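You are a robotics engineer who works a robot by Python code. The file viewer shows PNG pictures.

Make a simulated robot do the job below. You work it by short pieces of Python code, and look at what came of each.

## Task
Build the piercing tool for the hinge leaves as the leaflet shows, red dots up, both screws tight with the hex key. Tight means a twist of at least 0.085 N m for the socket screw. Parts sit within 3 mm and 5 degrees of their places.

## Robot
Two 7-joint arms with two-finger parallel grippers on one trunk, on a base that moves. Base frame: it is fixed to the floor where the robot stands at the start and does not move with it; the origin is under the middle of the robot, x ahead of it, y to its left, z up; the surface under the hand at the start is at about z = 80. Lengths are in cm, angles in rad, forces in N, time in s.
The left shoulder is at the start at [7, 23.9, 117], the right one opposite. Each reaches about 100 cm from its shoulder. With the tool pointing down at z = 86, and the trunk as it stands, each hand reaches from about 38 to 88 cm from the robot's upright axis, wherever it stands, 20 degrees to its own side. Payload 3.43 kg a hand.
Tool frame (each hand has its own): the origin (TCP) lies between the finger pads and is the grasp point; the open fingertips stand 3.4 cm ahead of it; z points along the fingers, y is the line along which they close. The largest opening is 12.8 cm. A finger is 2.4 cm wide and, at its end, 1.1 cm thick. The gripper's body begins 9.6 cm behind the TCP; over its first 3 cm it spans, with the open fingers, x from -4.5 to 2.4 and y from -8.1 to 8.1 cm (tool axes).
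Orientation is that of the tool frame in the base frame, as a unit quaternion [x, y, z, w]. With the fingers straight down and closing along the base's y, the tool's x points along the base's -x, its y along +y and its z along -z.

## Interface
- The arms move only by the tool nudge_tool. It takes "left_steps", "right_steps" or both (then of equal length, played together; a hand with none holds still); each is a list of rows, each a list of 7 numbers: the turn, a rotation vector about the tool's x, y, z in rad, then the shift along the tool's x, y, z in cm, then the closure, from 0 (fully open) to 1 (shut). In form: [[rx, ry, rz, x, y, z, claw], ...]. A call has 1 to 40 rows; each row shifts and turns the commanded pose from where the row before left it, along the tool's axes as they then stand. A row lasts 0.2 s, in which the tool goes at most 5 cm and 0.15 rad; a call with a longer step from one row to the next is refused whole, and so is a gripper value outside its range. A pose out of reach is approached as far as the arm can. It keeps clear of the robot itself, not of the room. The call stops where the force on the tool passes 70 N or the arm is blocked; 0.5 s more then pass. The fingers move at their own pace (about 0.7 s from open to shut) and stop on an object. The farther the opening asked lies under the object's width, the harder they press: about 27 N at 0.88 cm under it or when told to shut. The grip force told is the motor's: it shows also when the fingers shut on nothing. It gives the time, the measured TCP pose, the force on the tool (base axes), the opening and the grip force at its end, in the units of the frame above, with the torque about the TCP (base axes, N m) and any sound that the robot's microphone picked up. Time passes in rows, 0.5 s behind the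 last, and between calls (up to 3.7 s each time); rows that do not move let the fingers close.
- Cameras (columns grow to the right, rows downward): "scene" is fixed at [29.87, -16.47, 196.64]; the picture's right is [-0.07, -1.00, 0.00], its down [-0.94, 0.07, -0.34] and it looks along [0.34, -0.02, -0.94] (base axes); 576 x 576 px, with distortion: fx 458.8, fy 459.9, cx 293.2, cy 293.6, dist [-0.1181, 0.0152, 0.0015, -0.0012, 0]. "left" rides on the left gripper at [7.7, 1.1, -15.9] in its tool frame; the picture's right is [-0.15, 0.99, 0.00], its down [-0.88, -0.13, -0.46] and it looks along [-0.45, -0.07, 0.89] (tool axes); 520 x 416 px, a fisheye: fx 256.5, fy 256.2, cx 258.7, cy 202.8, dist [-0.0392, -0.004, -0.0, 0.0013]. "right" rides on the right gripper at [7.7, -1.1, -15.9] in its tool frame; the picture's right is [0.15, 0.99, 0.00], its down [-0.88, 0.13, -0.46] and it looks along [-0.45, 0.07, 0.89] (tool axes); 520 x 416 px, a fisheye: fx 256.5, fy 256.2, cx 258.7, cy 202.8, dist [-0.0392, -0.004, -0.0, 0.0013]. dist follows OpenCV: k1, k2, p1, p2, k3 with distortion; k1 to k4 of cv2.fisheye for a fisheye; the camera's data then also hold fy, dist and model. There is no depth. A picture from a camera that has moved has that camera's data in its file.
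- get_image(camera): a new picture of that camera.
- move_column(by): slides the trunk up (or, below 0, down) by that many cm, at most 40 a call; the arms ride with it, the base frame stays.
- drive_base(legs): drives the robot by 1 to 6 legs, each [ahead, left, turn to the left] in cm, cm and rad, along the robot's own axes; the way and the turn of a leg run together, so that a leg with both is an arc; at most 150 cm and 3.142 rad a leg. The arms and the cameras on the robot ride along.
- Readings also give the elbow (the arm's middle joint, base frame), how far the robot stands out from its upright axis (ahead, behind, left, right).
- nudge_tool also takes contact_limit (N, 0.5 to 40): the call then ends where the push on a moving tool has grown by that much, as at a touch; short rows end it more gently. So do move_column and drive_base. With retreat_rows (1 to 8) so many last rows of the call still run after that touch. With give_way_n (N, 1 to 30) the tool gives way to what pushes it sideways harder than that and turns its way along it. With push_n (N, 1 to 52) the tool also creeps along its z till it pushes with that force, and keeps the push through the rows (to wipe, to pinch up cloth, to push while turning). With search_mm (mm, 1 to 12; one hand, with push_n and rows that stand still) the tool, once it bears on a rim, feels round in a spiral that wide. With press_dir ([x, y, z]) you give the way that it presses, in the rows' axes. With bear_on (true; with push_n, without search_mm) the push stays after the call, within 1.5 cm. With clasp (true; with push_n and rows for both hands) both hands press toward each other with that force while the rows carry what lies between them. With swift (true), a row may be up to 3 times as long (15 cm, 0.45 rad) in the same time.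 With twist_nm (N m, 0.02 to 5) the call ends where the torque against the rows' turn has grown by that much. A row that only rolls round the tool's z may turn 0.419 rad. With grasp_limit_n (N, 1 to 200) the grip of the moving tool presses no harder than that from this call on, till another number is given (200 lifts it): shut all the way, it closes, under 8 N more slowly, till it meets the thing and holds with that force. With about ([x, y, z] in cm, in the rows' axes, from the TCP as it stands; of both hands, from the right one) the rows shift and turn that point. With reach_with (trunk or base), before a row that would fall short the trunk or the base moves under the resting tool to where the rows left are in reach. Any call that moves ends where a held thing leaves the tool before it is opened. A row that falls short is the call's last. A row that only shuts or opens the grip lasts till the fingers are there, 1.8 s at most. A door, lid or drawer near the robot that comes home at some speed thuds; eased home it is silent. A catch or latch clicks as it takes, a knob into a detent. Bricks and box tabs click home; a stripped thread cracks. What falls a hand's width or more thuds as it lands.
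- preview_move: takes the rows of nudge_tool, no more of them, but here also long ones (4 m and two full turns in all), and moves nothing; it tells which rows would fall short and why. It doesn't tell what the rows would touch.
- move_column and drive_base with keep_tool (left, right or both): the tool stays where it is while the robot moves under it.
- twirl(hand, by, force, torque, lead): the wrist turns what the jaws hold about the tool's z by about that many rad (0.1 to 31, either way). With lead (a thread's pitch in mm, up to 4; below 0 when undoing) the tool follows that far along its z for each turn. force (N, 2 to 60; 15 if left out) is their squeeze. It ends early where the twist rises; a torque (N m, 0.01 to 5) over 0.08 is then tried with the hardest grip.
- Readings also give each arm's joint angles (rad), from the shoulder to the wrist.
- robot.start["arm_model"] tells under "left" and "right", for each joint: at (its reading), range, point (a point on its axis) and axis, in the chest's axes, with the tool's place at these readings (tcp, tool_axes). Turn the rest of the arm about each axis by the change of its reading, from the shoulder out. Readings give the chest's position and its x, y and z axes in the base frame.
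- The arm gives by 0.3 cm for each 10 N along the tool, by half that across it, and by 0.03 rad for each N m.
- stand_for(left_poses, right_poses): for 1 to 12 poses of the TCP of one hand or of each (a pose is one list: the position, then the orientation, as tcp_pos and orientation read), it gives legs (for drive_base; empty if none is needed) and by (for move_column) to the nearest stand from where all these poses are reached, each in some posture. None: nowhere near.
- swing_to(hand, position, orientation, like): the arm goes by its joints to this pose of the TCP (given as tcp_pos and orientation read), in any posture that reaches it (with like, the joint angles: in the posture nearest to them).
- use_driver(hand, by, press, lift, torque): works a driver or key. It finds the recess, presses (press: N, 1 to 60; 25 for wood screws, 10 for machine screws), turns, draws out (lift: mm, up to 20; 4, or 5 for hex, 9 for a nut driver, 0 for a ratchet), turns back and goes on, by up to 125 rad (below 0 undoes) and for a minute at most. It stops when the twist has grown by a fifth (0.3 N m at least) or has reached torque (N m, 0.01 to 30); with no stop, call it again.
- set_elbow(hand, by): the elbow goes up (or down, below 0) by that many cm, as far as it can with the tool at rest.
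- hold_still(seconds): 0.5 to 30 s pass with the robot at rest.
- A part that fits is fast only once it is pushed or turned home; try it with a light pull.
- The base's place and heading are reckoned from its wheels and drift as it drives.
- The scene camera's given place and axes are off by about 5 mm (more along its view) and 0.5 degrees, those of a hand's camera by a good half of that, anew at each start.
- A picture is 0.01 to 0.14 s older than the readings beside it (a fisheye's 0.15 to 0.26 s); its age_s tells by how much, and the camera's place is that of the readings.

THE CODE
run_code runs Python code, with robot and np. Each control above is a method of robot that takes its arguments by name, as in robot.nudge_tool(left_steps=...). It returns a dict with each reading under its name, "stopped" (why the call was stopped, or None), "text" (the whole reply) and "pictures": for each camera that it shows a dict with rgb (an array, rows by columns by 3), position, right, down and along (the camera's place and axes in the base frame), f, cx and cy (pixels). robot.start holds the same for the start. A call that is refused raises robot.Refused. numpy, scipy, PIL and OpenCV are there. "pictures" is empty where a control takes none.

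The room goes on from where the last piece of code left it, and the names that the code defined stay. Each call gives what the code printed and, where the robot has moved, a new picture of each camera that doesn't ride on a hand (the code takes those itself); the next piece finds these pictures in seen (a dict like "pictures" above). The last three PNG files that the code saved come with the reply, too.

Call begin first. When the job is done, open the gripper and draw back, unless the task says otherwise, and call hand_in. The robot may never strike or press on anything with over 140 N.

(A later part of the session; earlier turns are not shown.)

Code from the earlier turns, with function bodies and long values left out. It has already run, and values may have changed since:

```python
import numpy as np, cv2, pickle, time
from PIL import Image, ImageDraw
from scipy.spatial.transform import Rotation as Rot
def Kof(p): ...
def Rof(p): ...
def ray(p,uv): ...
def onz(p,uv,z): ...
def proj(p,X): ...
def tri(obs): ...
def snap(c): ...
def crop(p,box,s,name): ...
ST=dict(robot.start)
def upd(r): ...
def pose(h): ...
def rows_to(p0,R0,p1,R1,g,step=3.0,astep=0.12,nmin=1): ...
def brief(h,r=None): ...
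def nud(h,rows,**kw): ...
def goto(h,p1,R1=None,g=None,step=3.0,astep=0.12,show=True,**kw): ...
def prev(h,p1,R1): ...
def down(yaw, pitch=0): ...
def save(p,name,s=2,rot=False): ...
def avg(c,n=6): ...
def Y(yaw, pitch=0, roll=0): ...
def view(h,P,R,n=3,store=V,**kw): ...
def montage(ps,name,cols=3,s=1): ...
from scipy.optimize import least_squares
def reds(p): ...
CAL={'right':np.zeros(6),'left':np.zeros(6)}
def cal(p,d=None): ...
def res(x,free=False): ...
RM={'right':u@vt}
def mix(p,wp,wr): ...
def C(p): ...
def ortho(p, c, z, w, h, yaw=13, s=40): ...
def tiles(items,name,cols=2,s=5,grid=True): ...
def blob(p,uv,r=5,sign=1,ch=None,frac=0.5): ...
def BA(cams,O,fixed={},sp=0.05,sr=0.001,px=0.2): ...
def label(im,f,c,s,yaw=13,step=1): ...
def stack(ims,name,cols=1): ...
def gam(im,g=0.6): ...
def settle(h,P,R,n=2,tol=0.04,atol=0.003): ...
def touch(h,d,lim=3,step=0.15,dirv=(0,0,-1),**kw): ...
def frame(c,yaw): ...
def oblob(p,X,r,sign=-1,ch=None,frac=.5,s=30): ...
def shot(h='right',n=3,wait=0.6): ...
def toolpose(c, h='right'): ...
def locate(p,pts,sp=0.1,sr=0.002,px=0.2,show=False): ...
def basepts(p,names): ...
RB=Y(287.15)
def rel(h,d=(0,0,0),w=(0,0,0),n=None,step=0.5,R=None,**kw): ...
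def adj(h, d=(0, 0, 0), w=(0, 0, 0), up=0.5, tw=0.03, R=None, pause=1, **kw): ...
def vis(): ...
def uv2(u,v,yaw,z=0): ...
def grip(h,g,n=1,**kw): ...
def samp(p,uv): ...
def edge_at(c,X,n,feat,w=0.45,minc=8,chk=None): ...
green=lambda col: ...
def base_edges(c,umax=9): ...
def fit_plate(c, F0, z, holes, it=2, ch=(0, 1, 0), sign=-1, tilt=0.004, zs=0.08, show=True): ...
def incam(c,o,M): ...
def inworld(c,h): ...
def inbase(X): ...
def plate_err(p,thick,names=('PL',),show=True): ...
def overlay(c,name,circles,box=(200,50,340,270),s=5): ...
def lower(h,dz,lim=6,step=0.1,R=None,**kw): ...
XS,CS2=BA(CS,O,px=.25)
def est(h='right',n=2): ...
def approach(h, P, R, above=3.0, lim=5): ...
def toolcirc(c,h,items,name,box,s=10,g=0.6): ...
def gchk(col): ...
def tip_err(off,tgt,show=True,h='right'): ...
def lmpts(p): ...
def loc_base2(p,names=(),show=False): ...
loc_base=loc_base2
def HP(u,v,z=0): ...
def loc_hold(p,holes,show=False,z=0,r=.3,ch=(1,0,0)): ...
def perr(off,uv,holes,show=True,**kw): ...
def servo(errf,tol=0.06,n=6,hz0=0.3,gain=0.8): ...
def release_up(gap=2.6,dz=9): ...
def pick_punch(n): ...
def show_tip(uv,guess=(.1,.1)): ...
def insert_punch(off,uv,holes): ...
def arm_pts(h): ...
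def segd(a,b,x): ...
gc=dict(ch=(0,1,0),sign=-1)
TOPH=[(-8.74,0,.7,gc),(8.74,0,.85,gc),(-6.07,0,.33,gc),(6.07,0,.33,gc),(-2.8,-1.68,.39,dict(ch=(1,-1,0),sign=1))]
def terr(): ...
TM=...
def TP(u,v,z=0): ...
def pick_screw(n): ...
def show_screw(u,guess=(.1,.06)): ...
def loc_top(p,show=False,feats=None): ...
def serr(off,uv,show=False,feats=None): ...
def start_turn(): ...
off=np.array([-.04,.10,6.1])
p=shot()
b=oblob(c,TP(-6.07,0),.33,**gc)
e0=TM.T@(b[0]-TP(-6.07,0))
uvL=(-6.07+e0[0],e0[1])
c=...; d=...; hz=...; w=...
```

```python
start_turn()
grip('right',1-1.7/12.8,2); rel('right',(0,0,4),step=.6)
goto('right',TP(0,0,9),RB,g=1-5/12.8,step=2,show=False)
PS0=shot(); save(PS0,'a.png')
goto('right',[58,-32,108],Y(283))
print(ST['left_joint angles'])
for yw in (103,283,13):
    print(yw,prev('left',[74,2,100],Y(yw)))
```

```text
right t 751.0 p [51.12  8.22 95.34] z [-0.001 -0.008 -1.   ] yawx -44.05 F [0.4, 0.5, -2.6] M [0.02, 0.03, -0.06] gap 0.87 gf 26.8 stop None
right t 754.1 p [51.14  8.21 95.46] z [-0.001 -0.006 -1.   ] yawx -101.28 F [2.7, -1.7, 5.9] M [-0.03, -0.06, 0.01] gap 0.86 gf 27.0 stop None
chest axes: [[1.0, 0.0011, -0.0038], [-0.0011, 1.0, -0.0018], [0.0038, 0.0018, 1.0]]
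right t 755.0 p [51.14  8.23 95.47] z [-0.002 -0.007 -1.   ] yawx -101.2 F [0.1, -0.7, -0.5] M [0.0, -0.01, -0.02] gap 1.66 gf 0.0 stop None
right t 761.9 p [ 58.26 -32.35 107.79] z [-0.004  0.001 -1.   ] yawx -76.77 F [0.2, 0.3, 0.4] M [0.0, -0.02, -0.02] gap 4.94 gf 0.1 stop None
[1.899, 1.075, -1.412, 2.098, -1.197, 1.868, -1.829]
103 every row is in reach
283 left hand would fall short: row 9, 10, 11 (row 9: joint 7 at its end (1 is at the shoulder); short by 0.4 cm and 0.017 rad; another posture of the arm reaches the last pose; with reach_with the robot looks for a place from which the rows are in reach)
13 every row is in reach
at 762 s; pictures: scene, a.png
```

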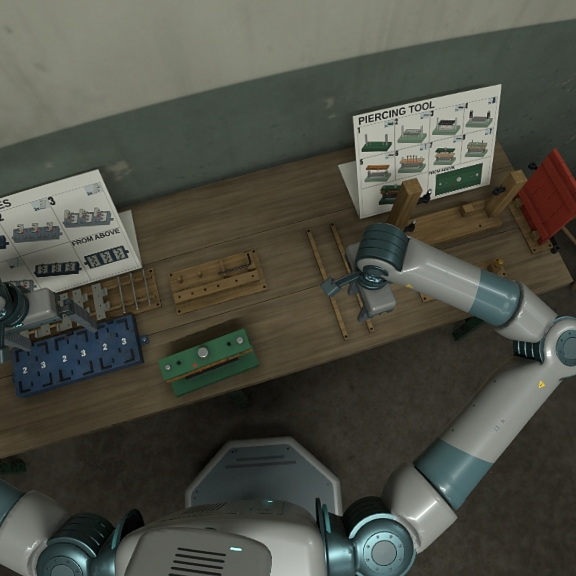

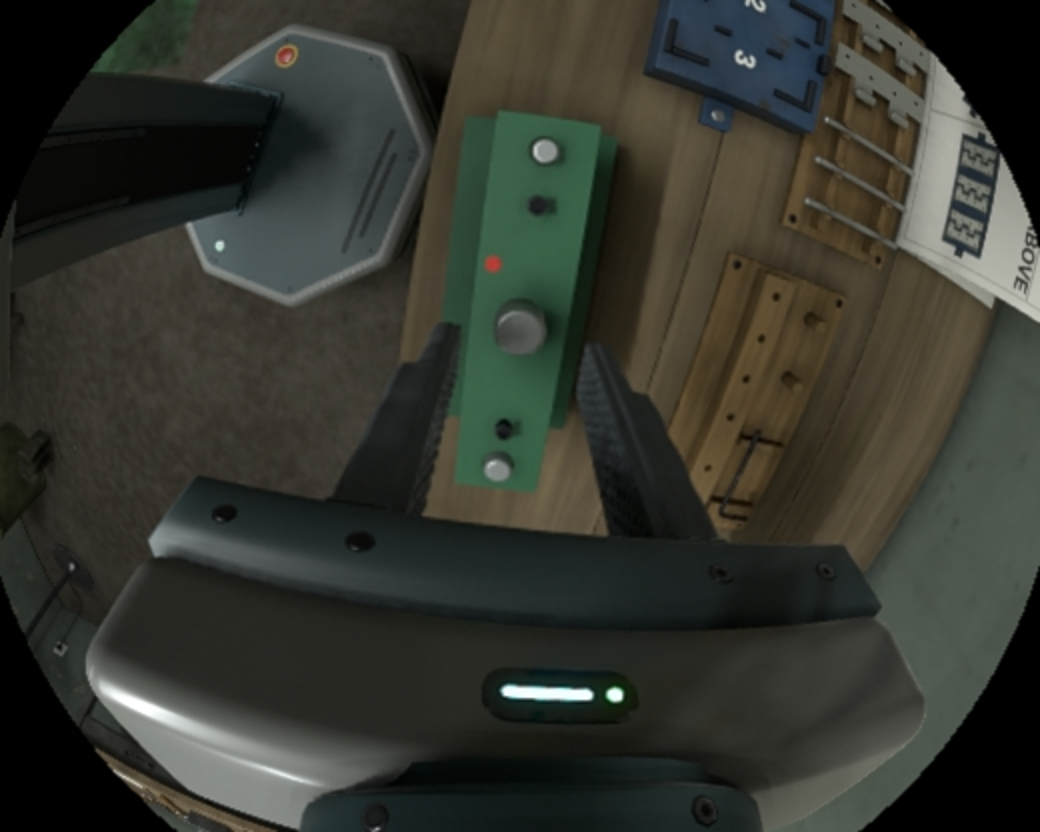

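```python
VL=[]
for P,R in [([68,5,104],Y(13)),([73,2,95],Y(13)),([73,2,95],Y(58)),([75,4,93],Y(103)),([74,-2,97],Y(103,-12,12)),([72,2,97],Y(160))]:
    t=prev('left',P,R)
    if not t.startswith('every'): print(P,t); continue
    view('left',P,R,store=VL); brief('left'); print(ST['left_joint angles'],ST['left_elbow'])
montage(VL,'a.png')
Rm=np.mean([p['tcp'][1].inv().as_matrix()@Rof(p) for p in VL],0); u,_,vt=np.linalg.svd(Rm); print((u@vt).T)
RM['left']=np.diag([1,-1,1])@RM['right']@np.diag([-1,1,1]); print(RM['left'].T)
```

```text
left t 765.1 p [ 68.22   5.13 103.65] z [ 0.  0. -1.] yawx 13.33 F [0.0, 0.5, 0.5] M [-0.02, -0.01, -0.01] gap 12.82 gf 0.1 stop None
[1.735, 0.482, -1.518, 1.721, -1.412, 1.676, -1.662] [53.72, 35.85, 123.5]
left t 767.4 p [72.81  1.87 95.54] z [-0.004  0.002 -1.   ] yawx 12.74 F [0.4, 0.7, 0.4] M [-0.02, -0.02, 0.0] gap 12.82 gf 0.1 stop None
[1.614, 0.375, -1.573, 1.543, -1.531, 1.587, -1.752] [56.08, 31.49, 118.67]
left t 769.9 p [72.99  2.06 94.6 ] z [ 0.004  0.002 -1.   ] yawx 57.9 F [0.8, 0.9, -0.8] M [-0.01, 0.0, -0.02] gap 12.82 gf 0.1 stop None
[1.632, 0.377, -1.609, 1.539, -1.52, 1.553, -0.97] [55.96, 31.54, 119.14]
left t 772.3 p [74.88  3.79 93.21] z [ 0.  0. -1.] yawx 102.91 F [-0.5, -0.1, 0.6] M [-0.02, -0.01, -0.01] gap 12.82 gf 0.1 stop None
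[1.611, 0.389, -1.623, 1.48, -1.534, 1.536, -0.257] [56.15, 32.24, 117.92]
left t 774.1 p [74.29 -1.93 96.77] z [ 0.155  0.241 -0.958] yawx 103.2 F [0.5, 0.1, 0.8] M [-0.01, -0.01, -0.03] gap 12.82 gf 0.2 stop None
[1.717, 0.19, -1.705, 1.491, -1.642, 1.665, -0.079] [57.39, 23.85, 122.39]
left t 777.0 p [71.84  2.07 96.97] z [-0.002  0.002 -1.   ] yawx 159.96 F [0.4, 0.0, -0.2] M [0.02, -0.02, 0.01] gap 12.82 gf 0.0 stop None
[1.658, 0.387, -1.585, 1.58, -1.492, 1.592, 0.84] [56.03, 31.9, 120.11]
[[-0.147  0.989 -0.   ]
 [-0.88  -0.13  -0.457]
 [-0.452 -0.067  0.89 ]]
[[-0.146  0.989  0.   ]
 [-0.881 -0.13  -0.456]
 [-0.451 -0.067  0.89 ]]
at 777 s; pictures: scene, a.png
```

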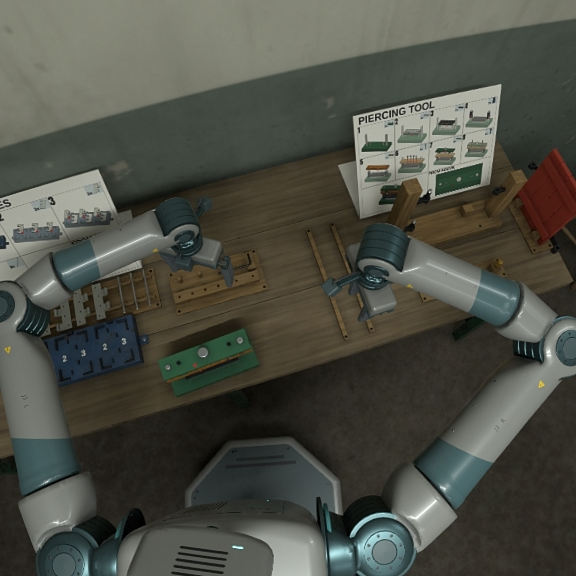

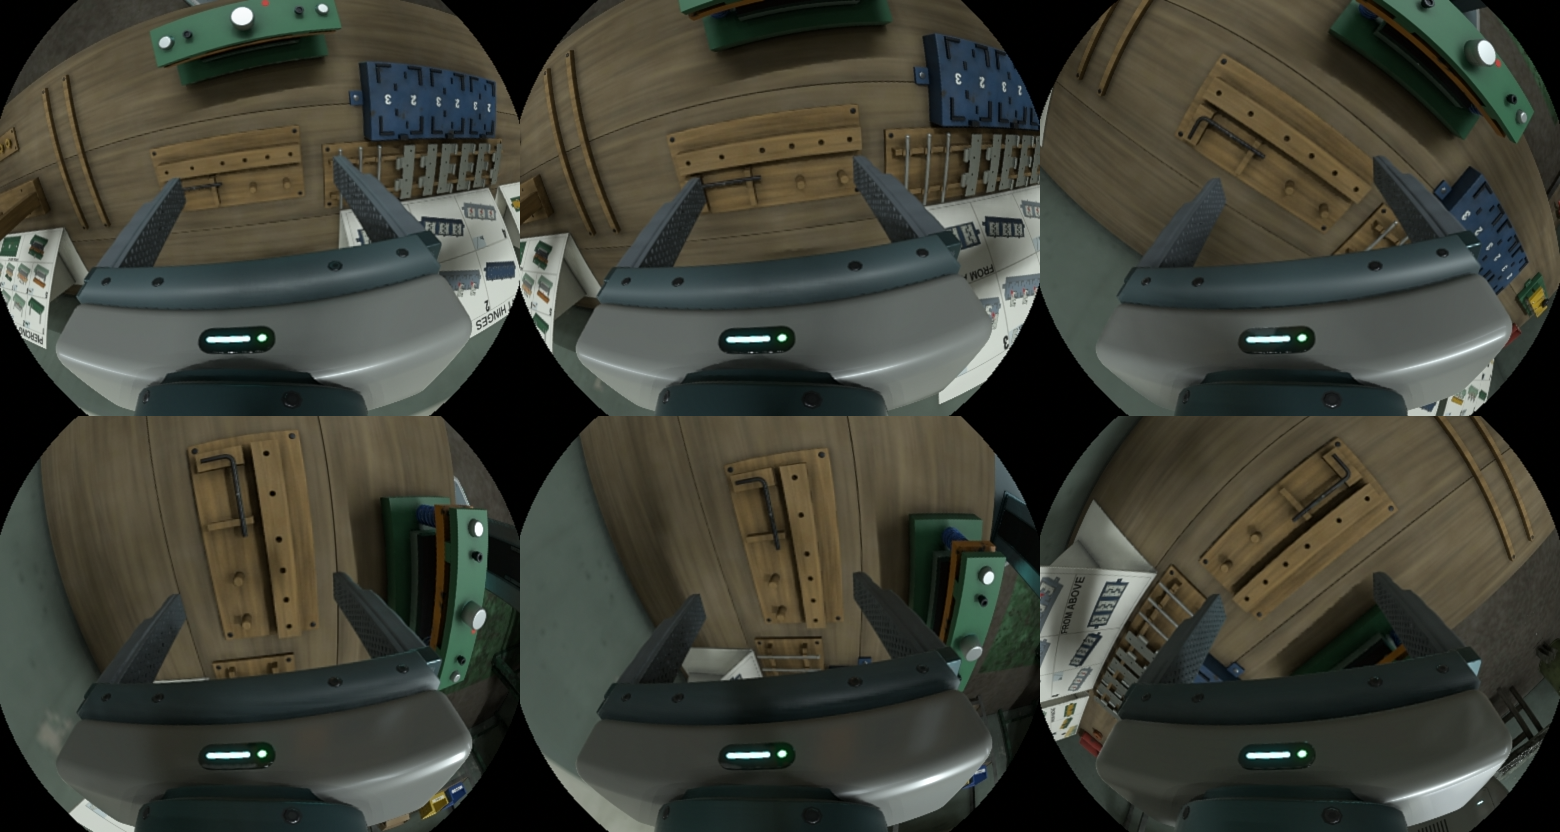

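```python
KN={n:np.array([*XS[n][:2],82.5]) for n in ('p1','p2','p3','p4')}
KN.update(sa=np.array([74.15,-4.75,82.5]),sb=np.array([75.13,-9.12,82.5]),r3=np.array([72.5,-12.1,80.6]),r4=np.array([67.31,10.72,80.6]),r1=np.array([77.83,13.1,80.6]))
ML=[mix(p,.35,.4) for p in VL]; names=list(KN); ob=[]
for i,c in enumerate(ML):
    for j,n in enumerate(names):
        uv=proj(c,KN[n])[0]
        if not(10<uv[1]<250): continue
        b=oblob(c,KN[n],.32,ch=(1,0,0))
        if b is not None:
            b=oblob(c,b[0],.32,ch=(1,0,0))
            if b is not None and np.linalg.norm(b[0]-KN[n])<.6 and .45<b[1]<.8: ob.append((i,j,proj(c,b[0])[0]))
print(len(ob))
X0=np.array([KN[n] for n in names])
def f(x):
    d=x[:6]; sh=x[6:9]; X=X0+sh+x[9:9+X0.size].reshape(-1,3); e=x[9+X0.size:].reshape(-1,6)
    cs=[cal(cal(c,d),ei) for c,ei in zip(ML,e)]
    return np.r_[np.concatenate([(proj(cs[i],X[j])[0]-uv)/.2 for i,j,uv in ob]),d[:3]/.3,d[3:]/.006,sh/.08,x[9:9+X0.size]/.05,(e/([.04]*3+[.001]*3)).ravel()]
s=least_squares(f,np.zeros(9+X0.size+6*len(ML)),loss='soft_l1',f_scale=2)
print(s.x[:6],np.degrees(s.x[3:6]),'shift',s.x[6:9],'rms',(s.fun[:2*len(ob)]*.2).std()); print(np.sqrt(np.diag(np.linalg.inv(s.jac.T@s.jac)))[:9])
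CAL['left']=s.x[:6].copy()
RKL=Y(102.9)
kd=uv2(1,0,12.9); KT=np.array([76.6,0.12,82.25])
G=KT+3.65*kd+uv2(0,.05,12.9)
goto('left',[G[0],G[1],94],RKL,g=1-1.3/12.8,show=False)
goto('left',[G[0],G[1],87.3],RKL,step=1.5)
p,c,P,R=est('left',4)
im,f=ortho(c,G,82.25,14,9,s=60); label(gam(im,.7),f,None,60).save('a.png'); save(p,'b.png'); print(P-G)
```

```text
52
[ 0.192  0.25  -0.194  0.005  0.001 -0.002] [ 0.271  0.042 -0.143] shift [-0.003  0.058  0.048] rms 0.06914209987527818
[0.064 0.087 0.096 0.002 0.002 0.002 0.032 0.032 0.078]
left t 780.7 p [77.3  -3.37 87.65] z [ 0.002 -0.004 -1.   ] yawx 102.91 F [-0.9, -0.2, -0.2] M [0.01, 0.03, -0.02] gap 1.34 gf 0.2 stop None
[-0.156 -0.029  5.418]
at 781 s; pictures: scene, a.png, b.png
```

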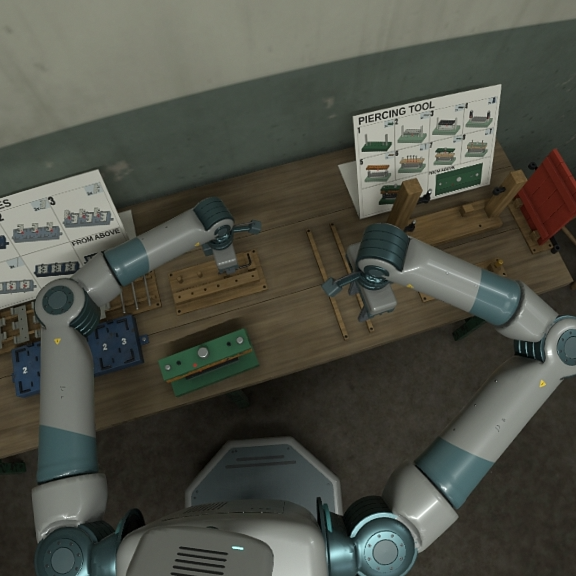

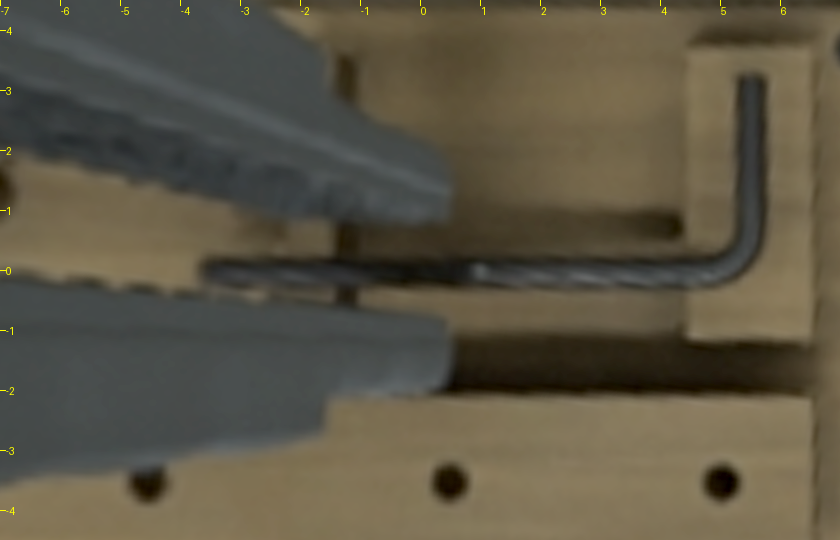

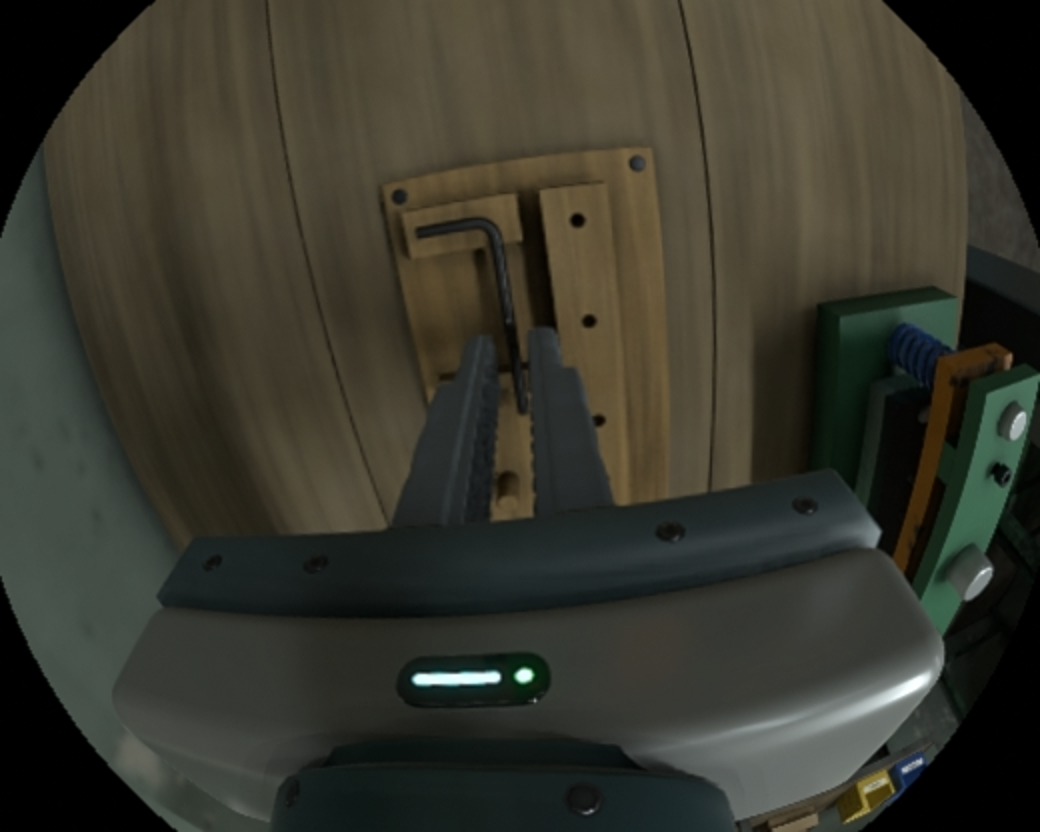

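```python
G2=G+0.15*kd
rel('left',(G2-P)*[1,1,0]+[0,0,86.5-P[2]],R=RKL,step=.5)
p,c,P,R=est('left'); print(P-G2)
r=rel('left',(G2-P)*[.7,.7,0]+[0,0,85.0-P[2]],R=RKL,step=.1,contact_limit=3); brief('left')
p,c,P,R=est('left'); print(P-G2); save(p,'a.png')
if not r['stopped']:
    grip('left',1.0,2)
    p=shot('left'); save(p,'b.png')
    r=rel('left',(0,0,3),R=RKL,step=.2,contact_limit=6); brief('left')
    p=shot('left'); save(p,'c.png')
```

```text
[-0.117  0.156  4.25 ]
left t 786.7 p [77.62 -3.67 85.06] z [ 0.002 -0.004 -1.   ] yawx 102.91 F [0.1, 0.9, -0.3] M [0.01, 0.0, 0.01] gap 1.34 gf 0.1 stop None
[ 0.044 -0.188  2.941]
left t 788.0 p [77.64 -3.66 85.05] z [ 0.002 -0.001 -1.   ] yawx 102.91 F [0.6, -0.3, 0.0] M [0.0, -0.04, 0.01] gap 0.45 gf 26.7 stop None
left t 792.1 p [77.64 -3.58 87.9 ] z [ 0.002 -0.001 -1.   ] yawx 102.91 F [0.5, 0.0, 0.6] M [-0.01, 0.02, 0.0] gap 0.45 gf 27.2 stop None
at 793 s; pictures: scene, a.png, b.png, c.png
```

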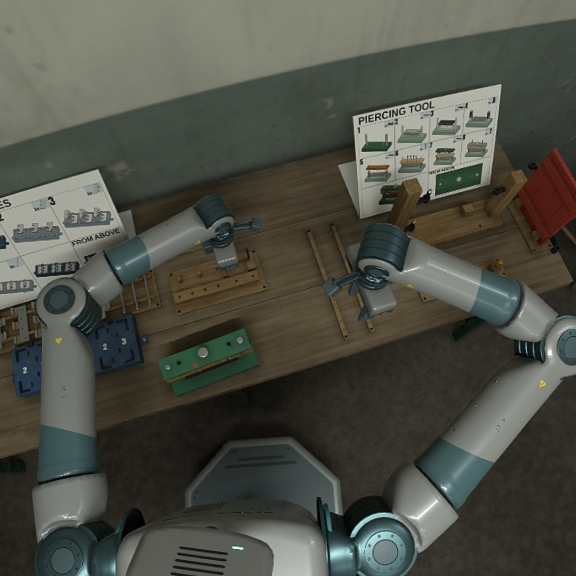

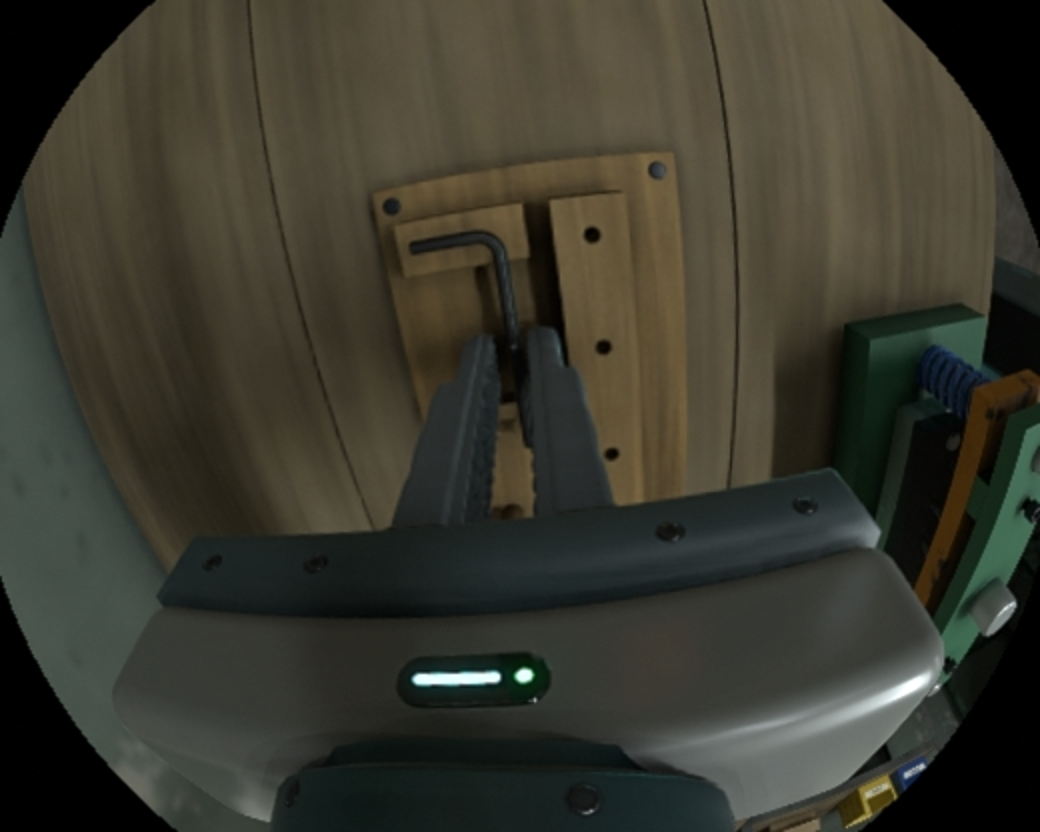

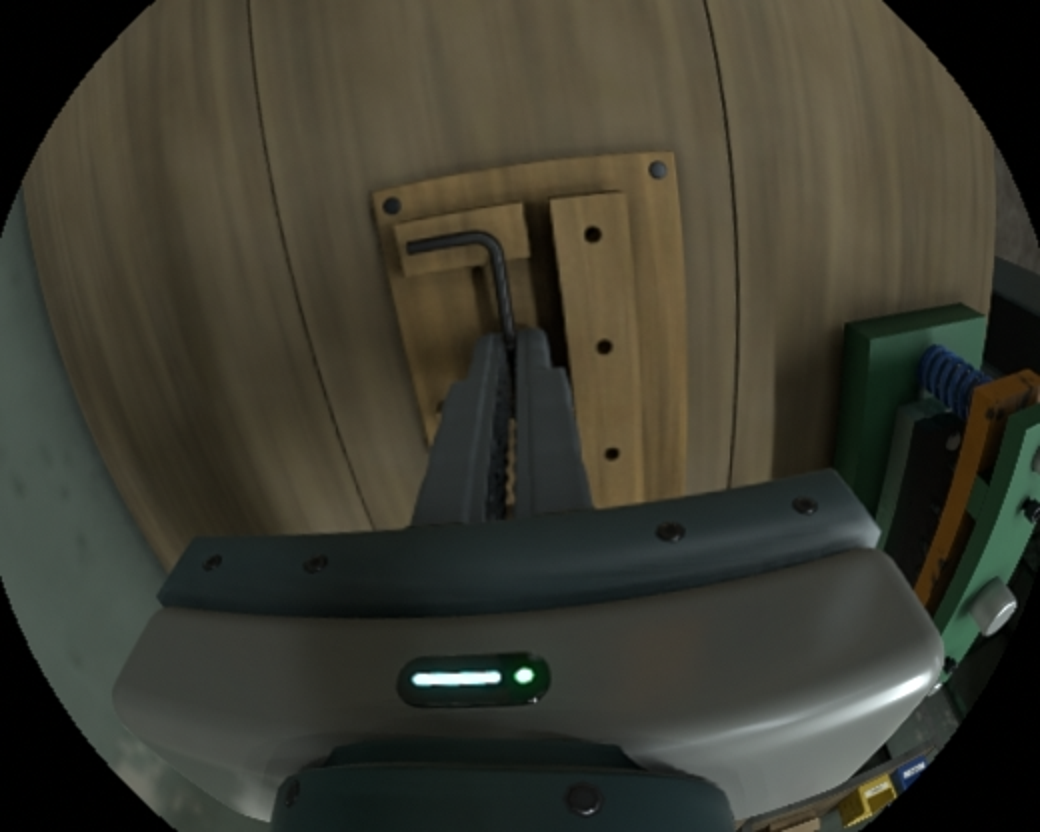

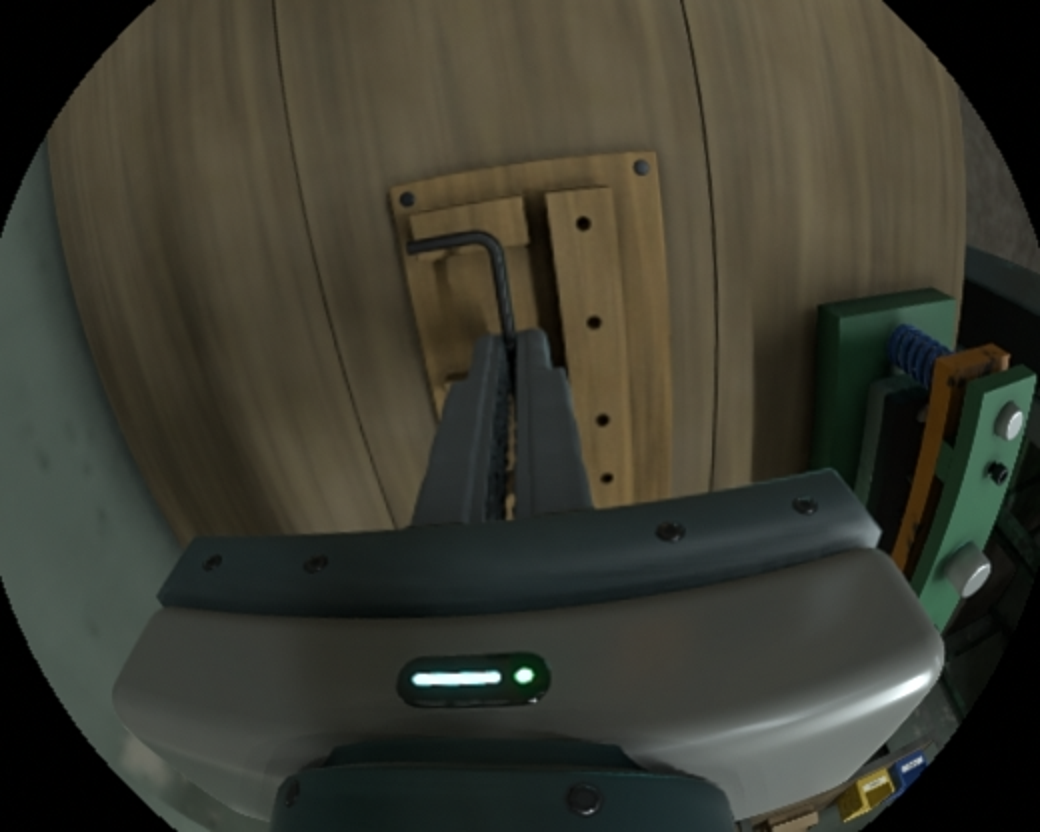

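```python
RHL=Y(72)
goto('left',[75,-2,100],RKL,step=1.5,show=False)
goto('left',[66,0,107],RHL,step=2)
p,cL,PL_,RL_=est('left',4)
xL,yL,zL=RL_.as_matrix().T
RHR=Rot.from_matrix(np.array([yL,-zL,-xL]).T)
PHR=PL_+RL_.apply([5.2,0,2.85])
pre=PHR+9*xL
print(PHR,pre,ST['right_tcp_pos'],ST['right_joint angles'])
print(prev('right',pre,RHR))
save(p,'a.png')
```

```text
left t 796.7 p [ 65.96   0.24 106.91] z [ 0.006 -0.001 -1.   ] yawx 71.86 F [0.3, -0.2, 0.0] M [0.04, 0.0, 0.03] gap 0.45 gf 26.8 stop None
[ 64.331  -4.691 104.092] [ 61.547 -13.25  104.077] [58.31, -32.54, 107.72] [1.773, 0.932, -1.401, 2.075, -1.3, 1.798, -0.618]
every row is in reach
at 797 s; pictures: scene, a.png
```

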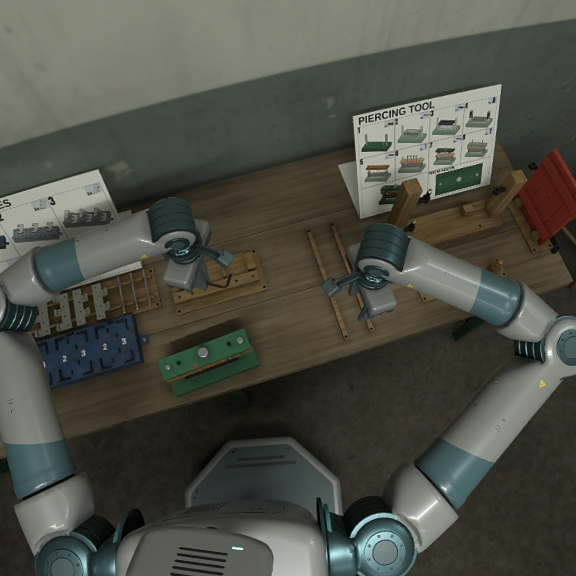

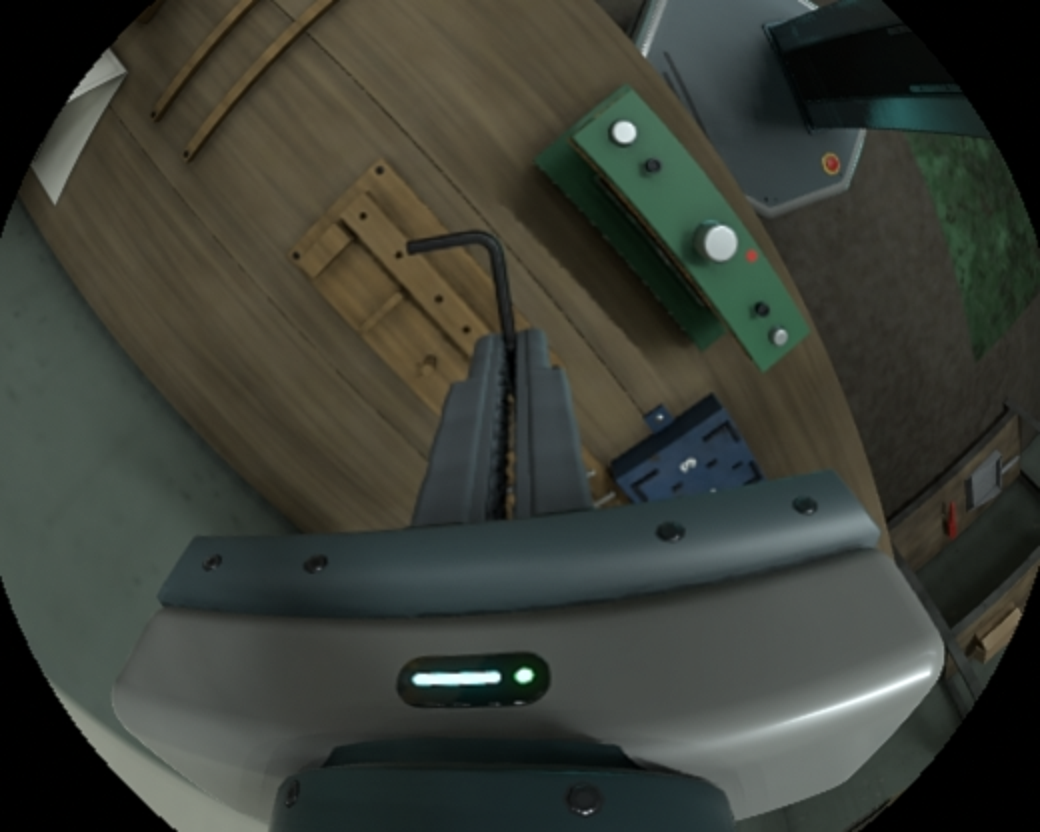

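```python
goto('right',pre+8*xL+[0,0,3],RHR,g=1-3.2/12.8,step=2,astep=.1)
goto('right',pre,RHR,step=1.5)
print(ST['right_joint angles'],ST['right_elbow'])
p,cR,PR_,RR_=est('right',4); p2,cL,PL_,RL_=est('left',4)
save(p,'a.png'); save(p2,'b.png')
```

```text
right t 802.4 p [ 59.04 -20.44 107.03] z [0.31  0.951 0.004] yawx -18.07 F [-1.1, -0.2, 0.2] M [-0.02, 0.02, -0.03] gap 3.16 gf 0.0 stop None
right t 804.1 p [ 61.49 -13.27 104.26] z [0.31  0.951 0.008] yawx -18.06 F [0.5, 0.6, -0.1] M [-0.01, 0.0, 0.02] gap 3.16 gf 0.0 stop None
[0.833, 1.0, -1.016, 2.211, -1.009, 0.225, -2.487] [34.89, -63.57, 100.59]
at 805 s; pictures: scene, a.png, b.png
```

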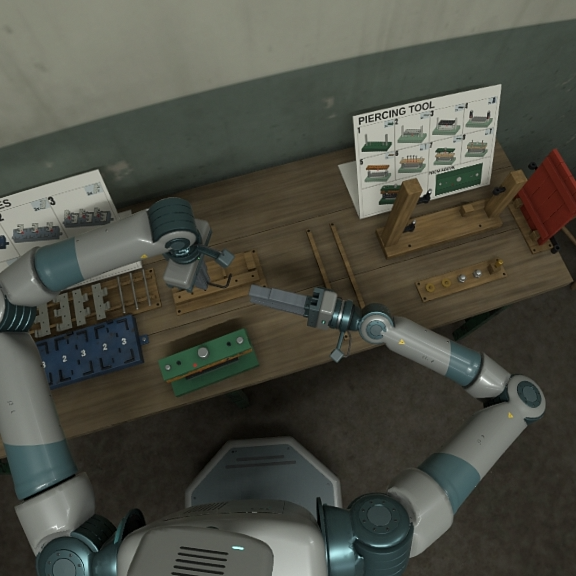

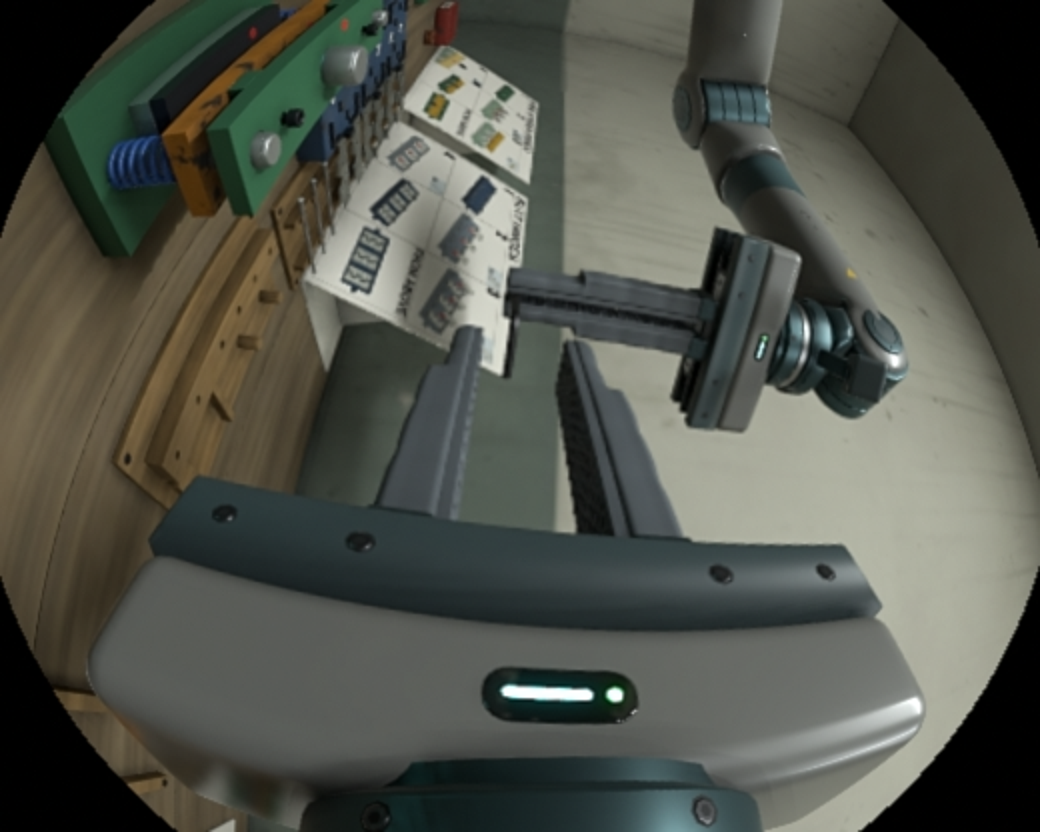

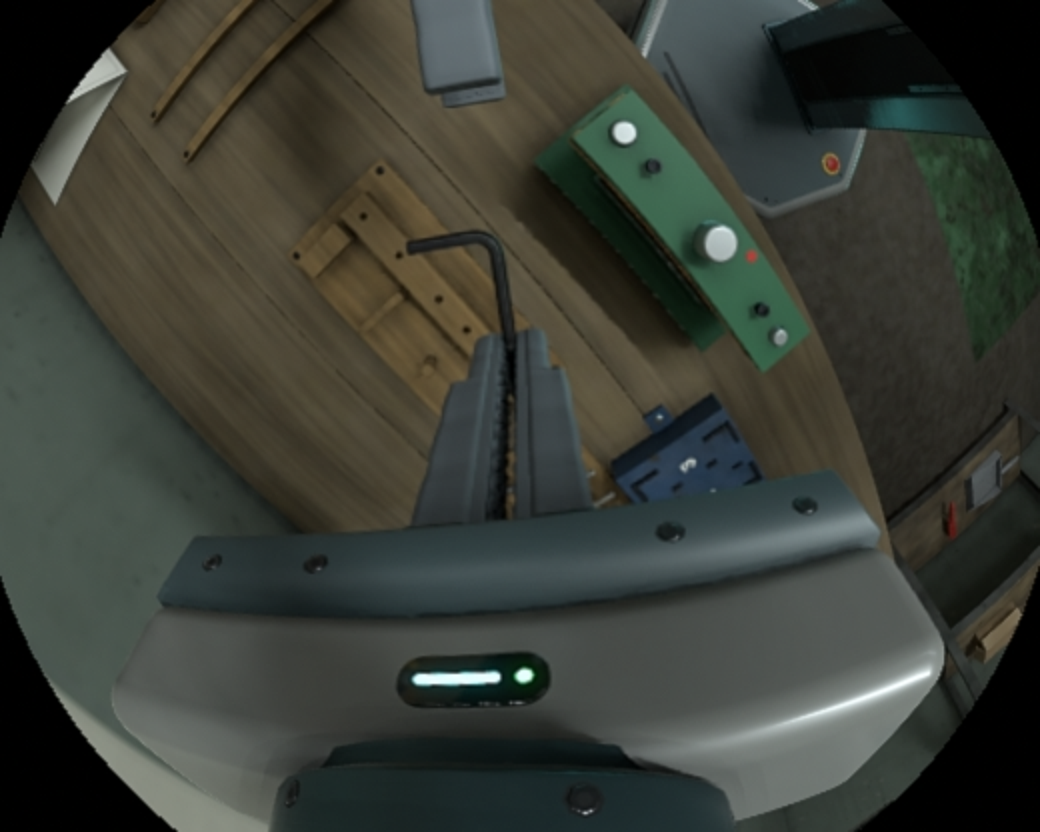

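```python
def lines(c,segs,box,s=7,g=.7):
    im=Image.fromarray(gam(c['rgb'],g)).crop(box); im=im.resize((im.width*s,im.height*s),Image.BICUBIC); dr=ImageDraw.Draw(im)
    for a,b,col in segs:
        q=(proj(c,np.linspace(a,b,12))-box[:2]+.5)*s
        for t in q: dr.ellipse([t[0]-1.3,t[1]-1.3,t[0]+1.3,t[1]+1.3],fill=col)
    return im
def handview(name='a.png'):
    p,cR,PR_,RR_=est('right',4); p2,cL,PL_,RL_=est('left',4)
    Lp=lambda *x: PL_+RL_.apply(x); Rp=lambda *x: PR_+RR_.apply(x); g=ST['right_finger_gap']/2
    key=[(Lp(-3.95,0,2.85),Lp(5.15,0,2.85),'red'),(Lp(5.15,0,2.85),Lp(5.15,-3.3,2.85),'red')]
    fin=[(Rp(x,g+1.1,3.4),Rp(x,g+1.1,0),'yellow') for x in (-1.2,1.2)]+[(Rp(-1.2,g+1.1,3.4),Rp(1.2,g+1.1,3.4),'yellow')]
    stack([lines(cR,key,(210,120,310,220)),lines(cL,key+fin,(190,80,300,190))],name,2)
    print('key corner in right tool',RR_.inv().apply(Lp(5.15,0,2.85)-PR_),'axis',RR_.inv().apply(-RL_.apply([1,0,0])),'short',RR_.inv().apply(RL_.apply([0,-1,0])))
    return PR_,RR_,PL_,RL_
rel('right',PHR+3*xL-PR_,(RHR*RR_.inv()).as_rotvec(),R=RR_,step=.8,contact_limit=5)
PR_,RR_,PL_,RL_=handview()
```

```text
key corner in right tool [0.057 0.018 3.287] axis [-0.001  0.006  1.   ] short [-1.     0.006 -0.001]
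at 809 s; pictures: scene, a.png
```

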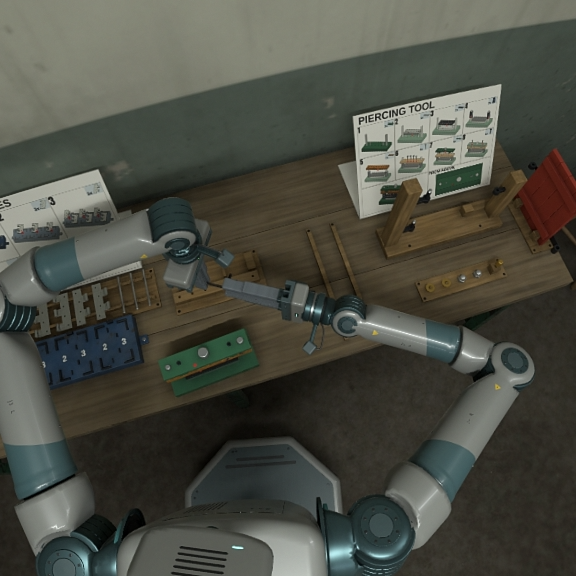

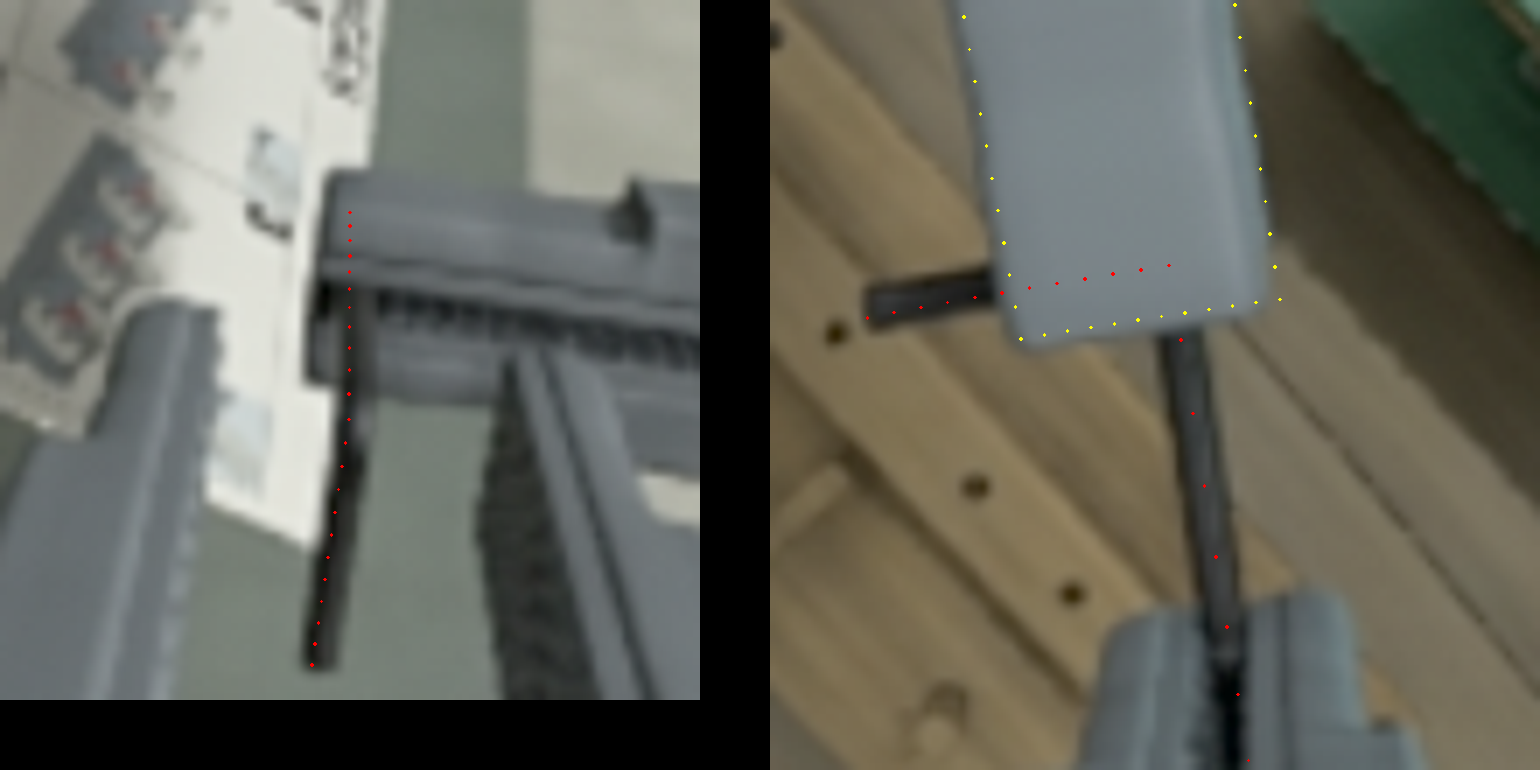

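```python
r=rel('right',RR_.apply([.04,.04,3.1]),R=RR_,step=.3,contact_limit=4); brief('right')
PR_,RR_,PL_,RL_=handview()
```

```text
right t 812.3 p [ 64.55  -4.71 104.14] z [ 0.307  0.952 -0.005] yawx -17.9 F [0.1, -0.5, -0.1] M [0.0, 0.03, -0.01] gap 3.16 gf 0.0 stop None
key corner in right tool [0.117 0.036 0.086] axis [-0.     0.006  1.   ] short [-1.     0.006 -0.   ]
at 814 s; pictures: scene, a.png
```

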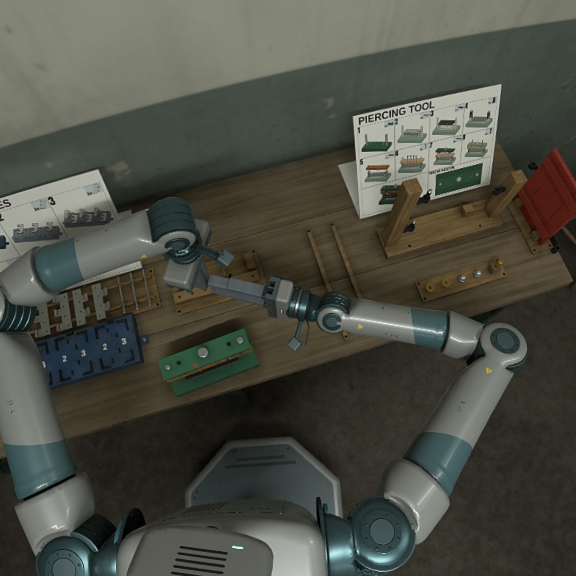

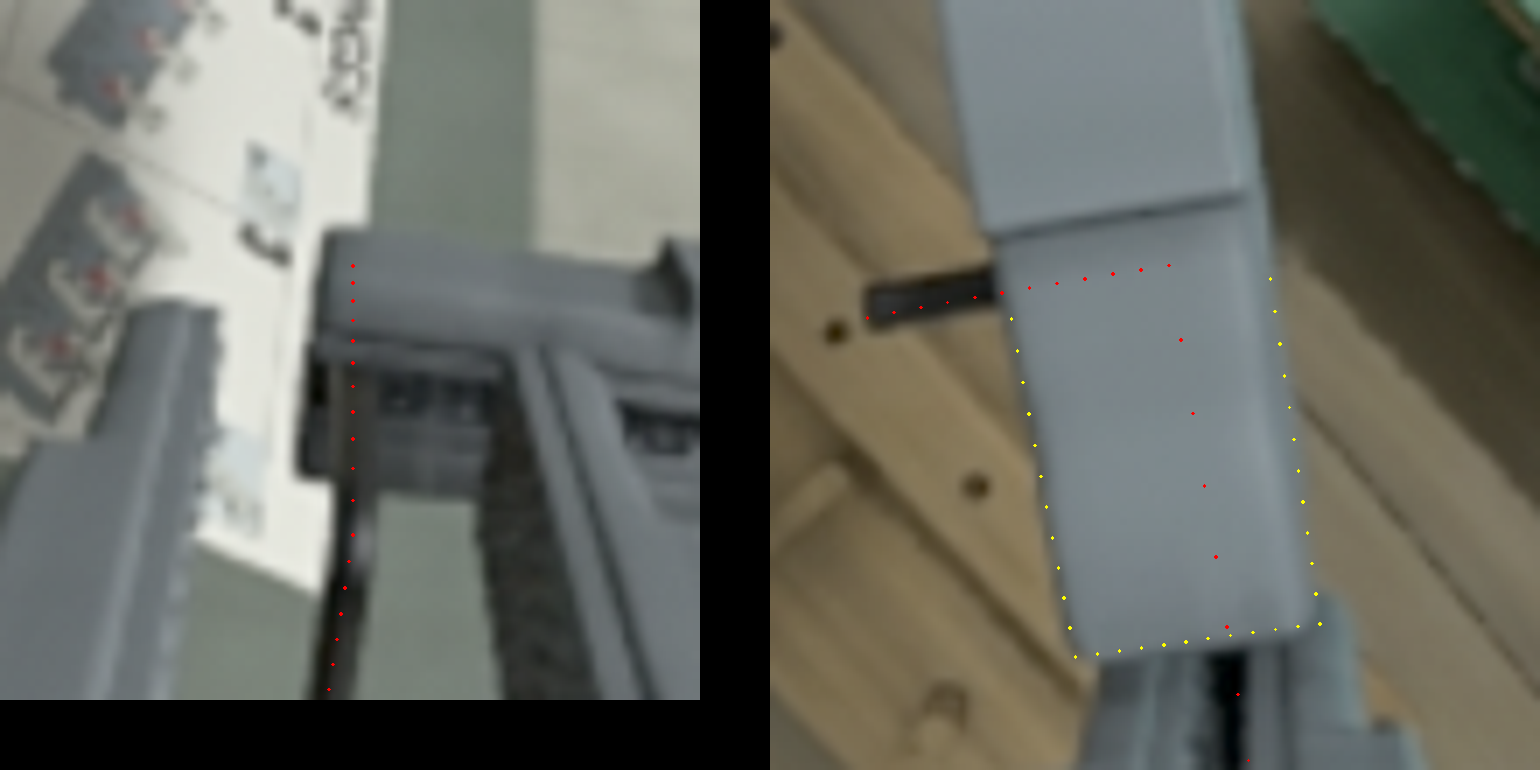

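```python
grip('right',1-1.2/12.8,2)
grip('right',1.0,3,grasp_limit_n=200); brief('left')
if 0.3<ST['right_finger_gap']<0.6:
    grip('left',1-2.5/12.8,2)
    rel('left',(0,0,5),step=.5,contact_limit=5); brief('left'); brief('right')
    p,cR,PR_,RR_=est('right',4); p2,cL,PL_,RL_=est('left',4)
    Rp=lambda *x: PR_+RR_.apply(x)
    key=[(Rp(.07,.05,0),Rp(.07,.05,9.15),'red'),(Rp(.07,.05,0),Rp(-3.2,.05,0),'red')]
    stack([lines(cR,key,(210,120,310,220)),lines(cL,key,(200,90,300,230))],'a.png',2)
```

```text
right t 814.3 p [ 64.49  -4.83 104.18] z [ 0.307  0.952 -0.005] yawx -17.9 F [-0.5, -0.1, -0.3] M [-0.02, -0.05, 0.01] gap 1.15 gf 0.2 stop None
right t 815.3 p [ 64.47  -4.84 104.13] z [ 0.309  0.951 -0.001] yawx -17.98 F [0.3, 1.1, -0.3] M [-0.09, -0.01, 0.0] gap 0.46 gf 27.4 stop None
left t 815.3 p [ 65.97   0.24 106.92] z [ 0.003  0.002 -1.   ] yawx 71.86 F [-0.9, -0.1, -0.4] M [0.1, 0.02, 0.0] gap 0.45 gf 27.6 stop None
left t 816.1 p [ 66.     0.27 106.93] z [ 0.  0. -1.] yawx 71.93 F [-0.3, 0.1, 0.3] M [-0.02, 0.0, -0.01] gap 2.51 gf 0.0 stop None
left t 818.6 p [ 65.86   0.15 111.82] z [ 0.  0. -1.] yawx 71.93 F [0.3, -1.2, 0.3] M [0.0, 0.02, -0.02] gap 2.51 gf 0.0 stop None
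right t 818.6 p [ 64.42  -4.71 104.2 ] z [ 0.31   0.951 -0.001] yawx -18.06 F [0.0, -0.1, -0.6] M [0.0, 0.01, -0.03] gap 0.46 gf 27.7 stop None
at 820 s; pictures: scene, a.png
```

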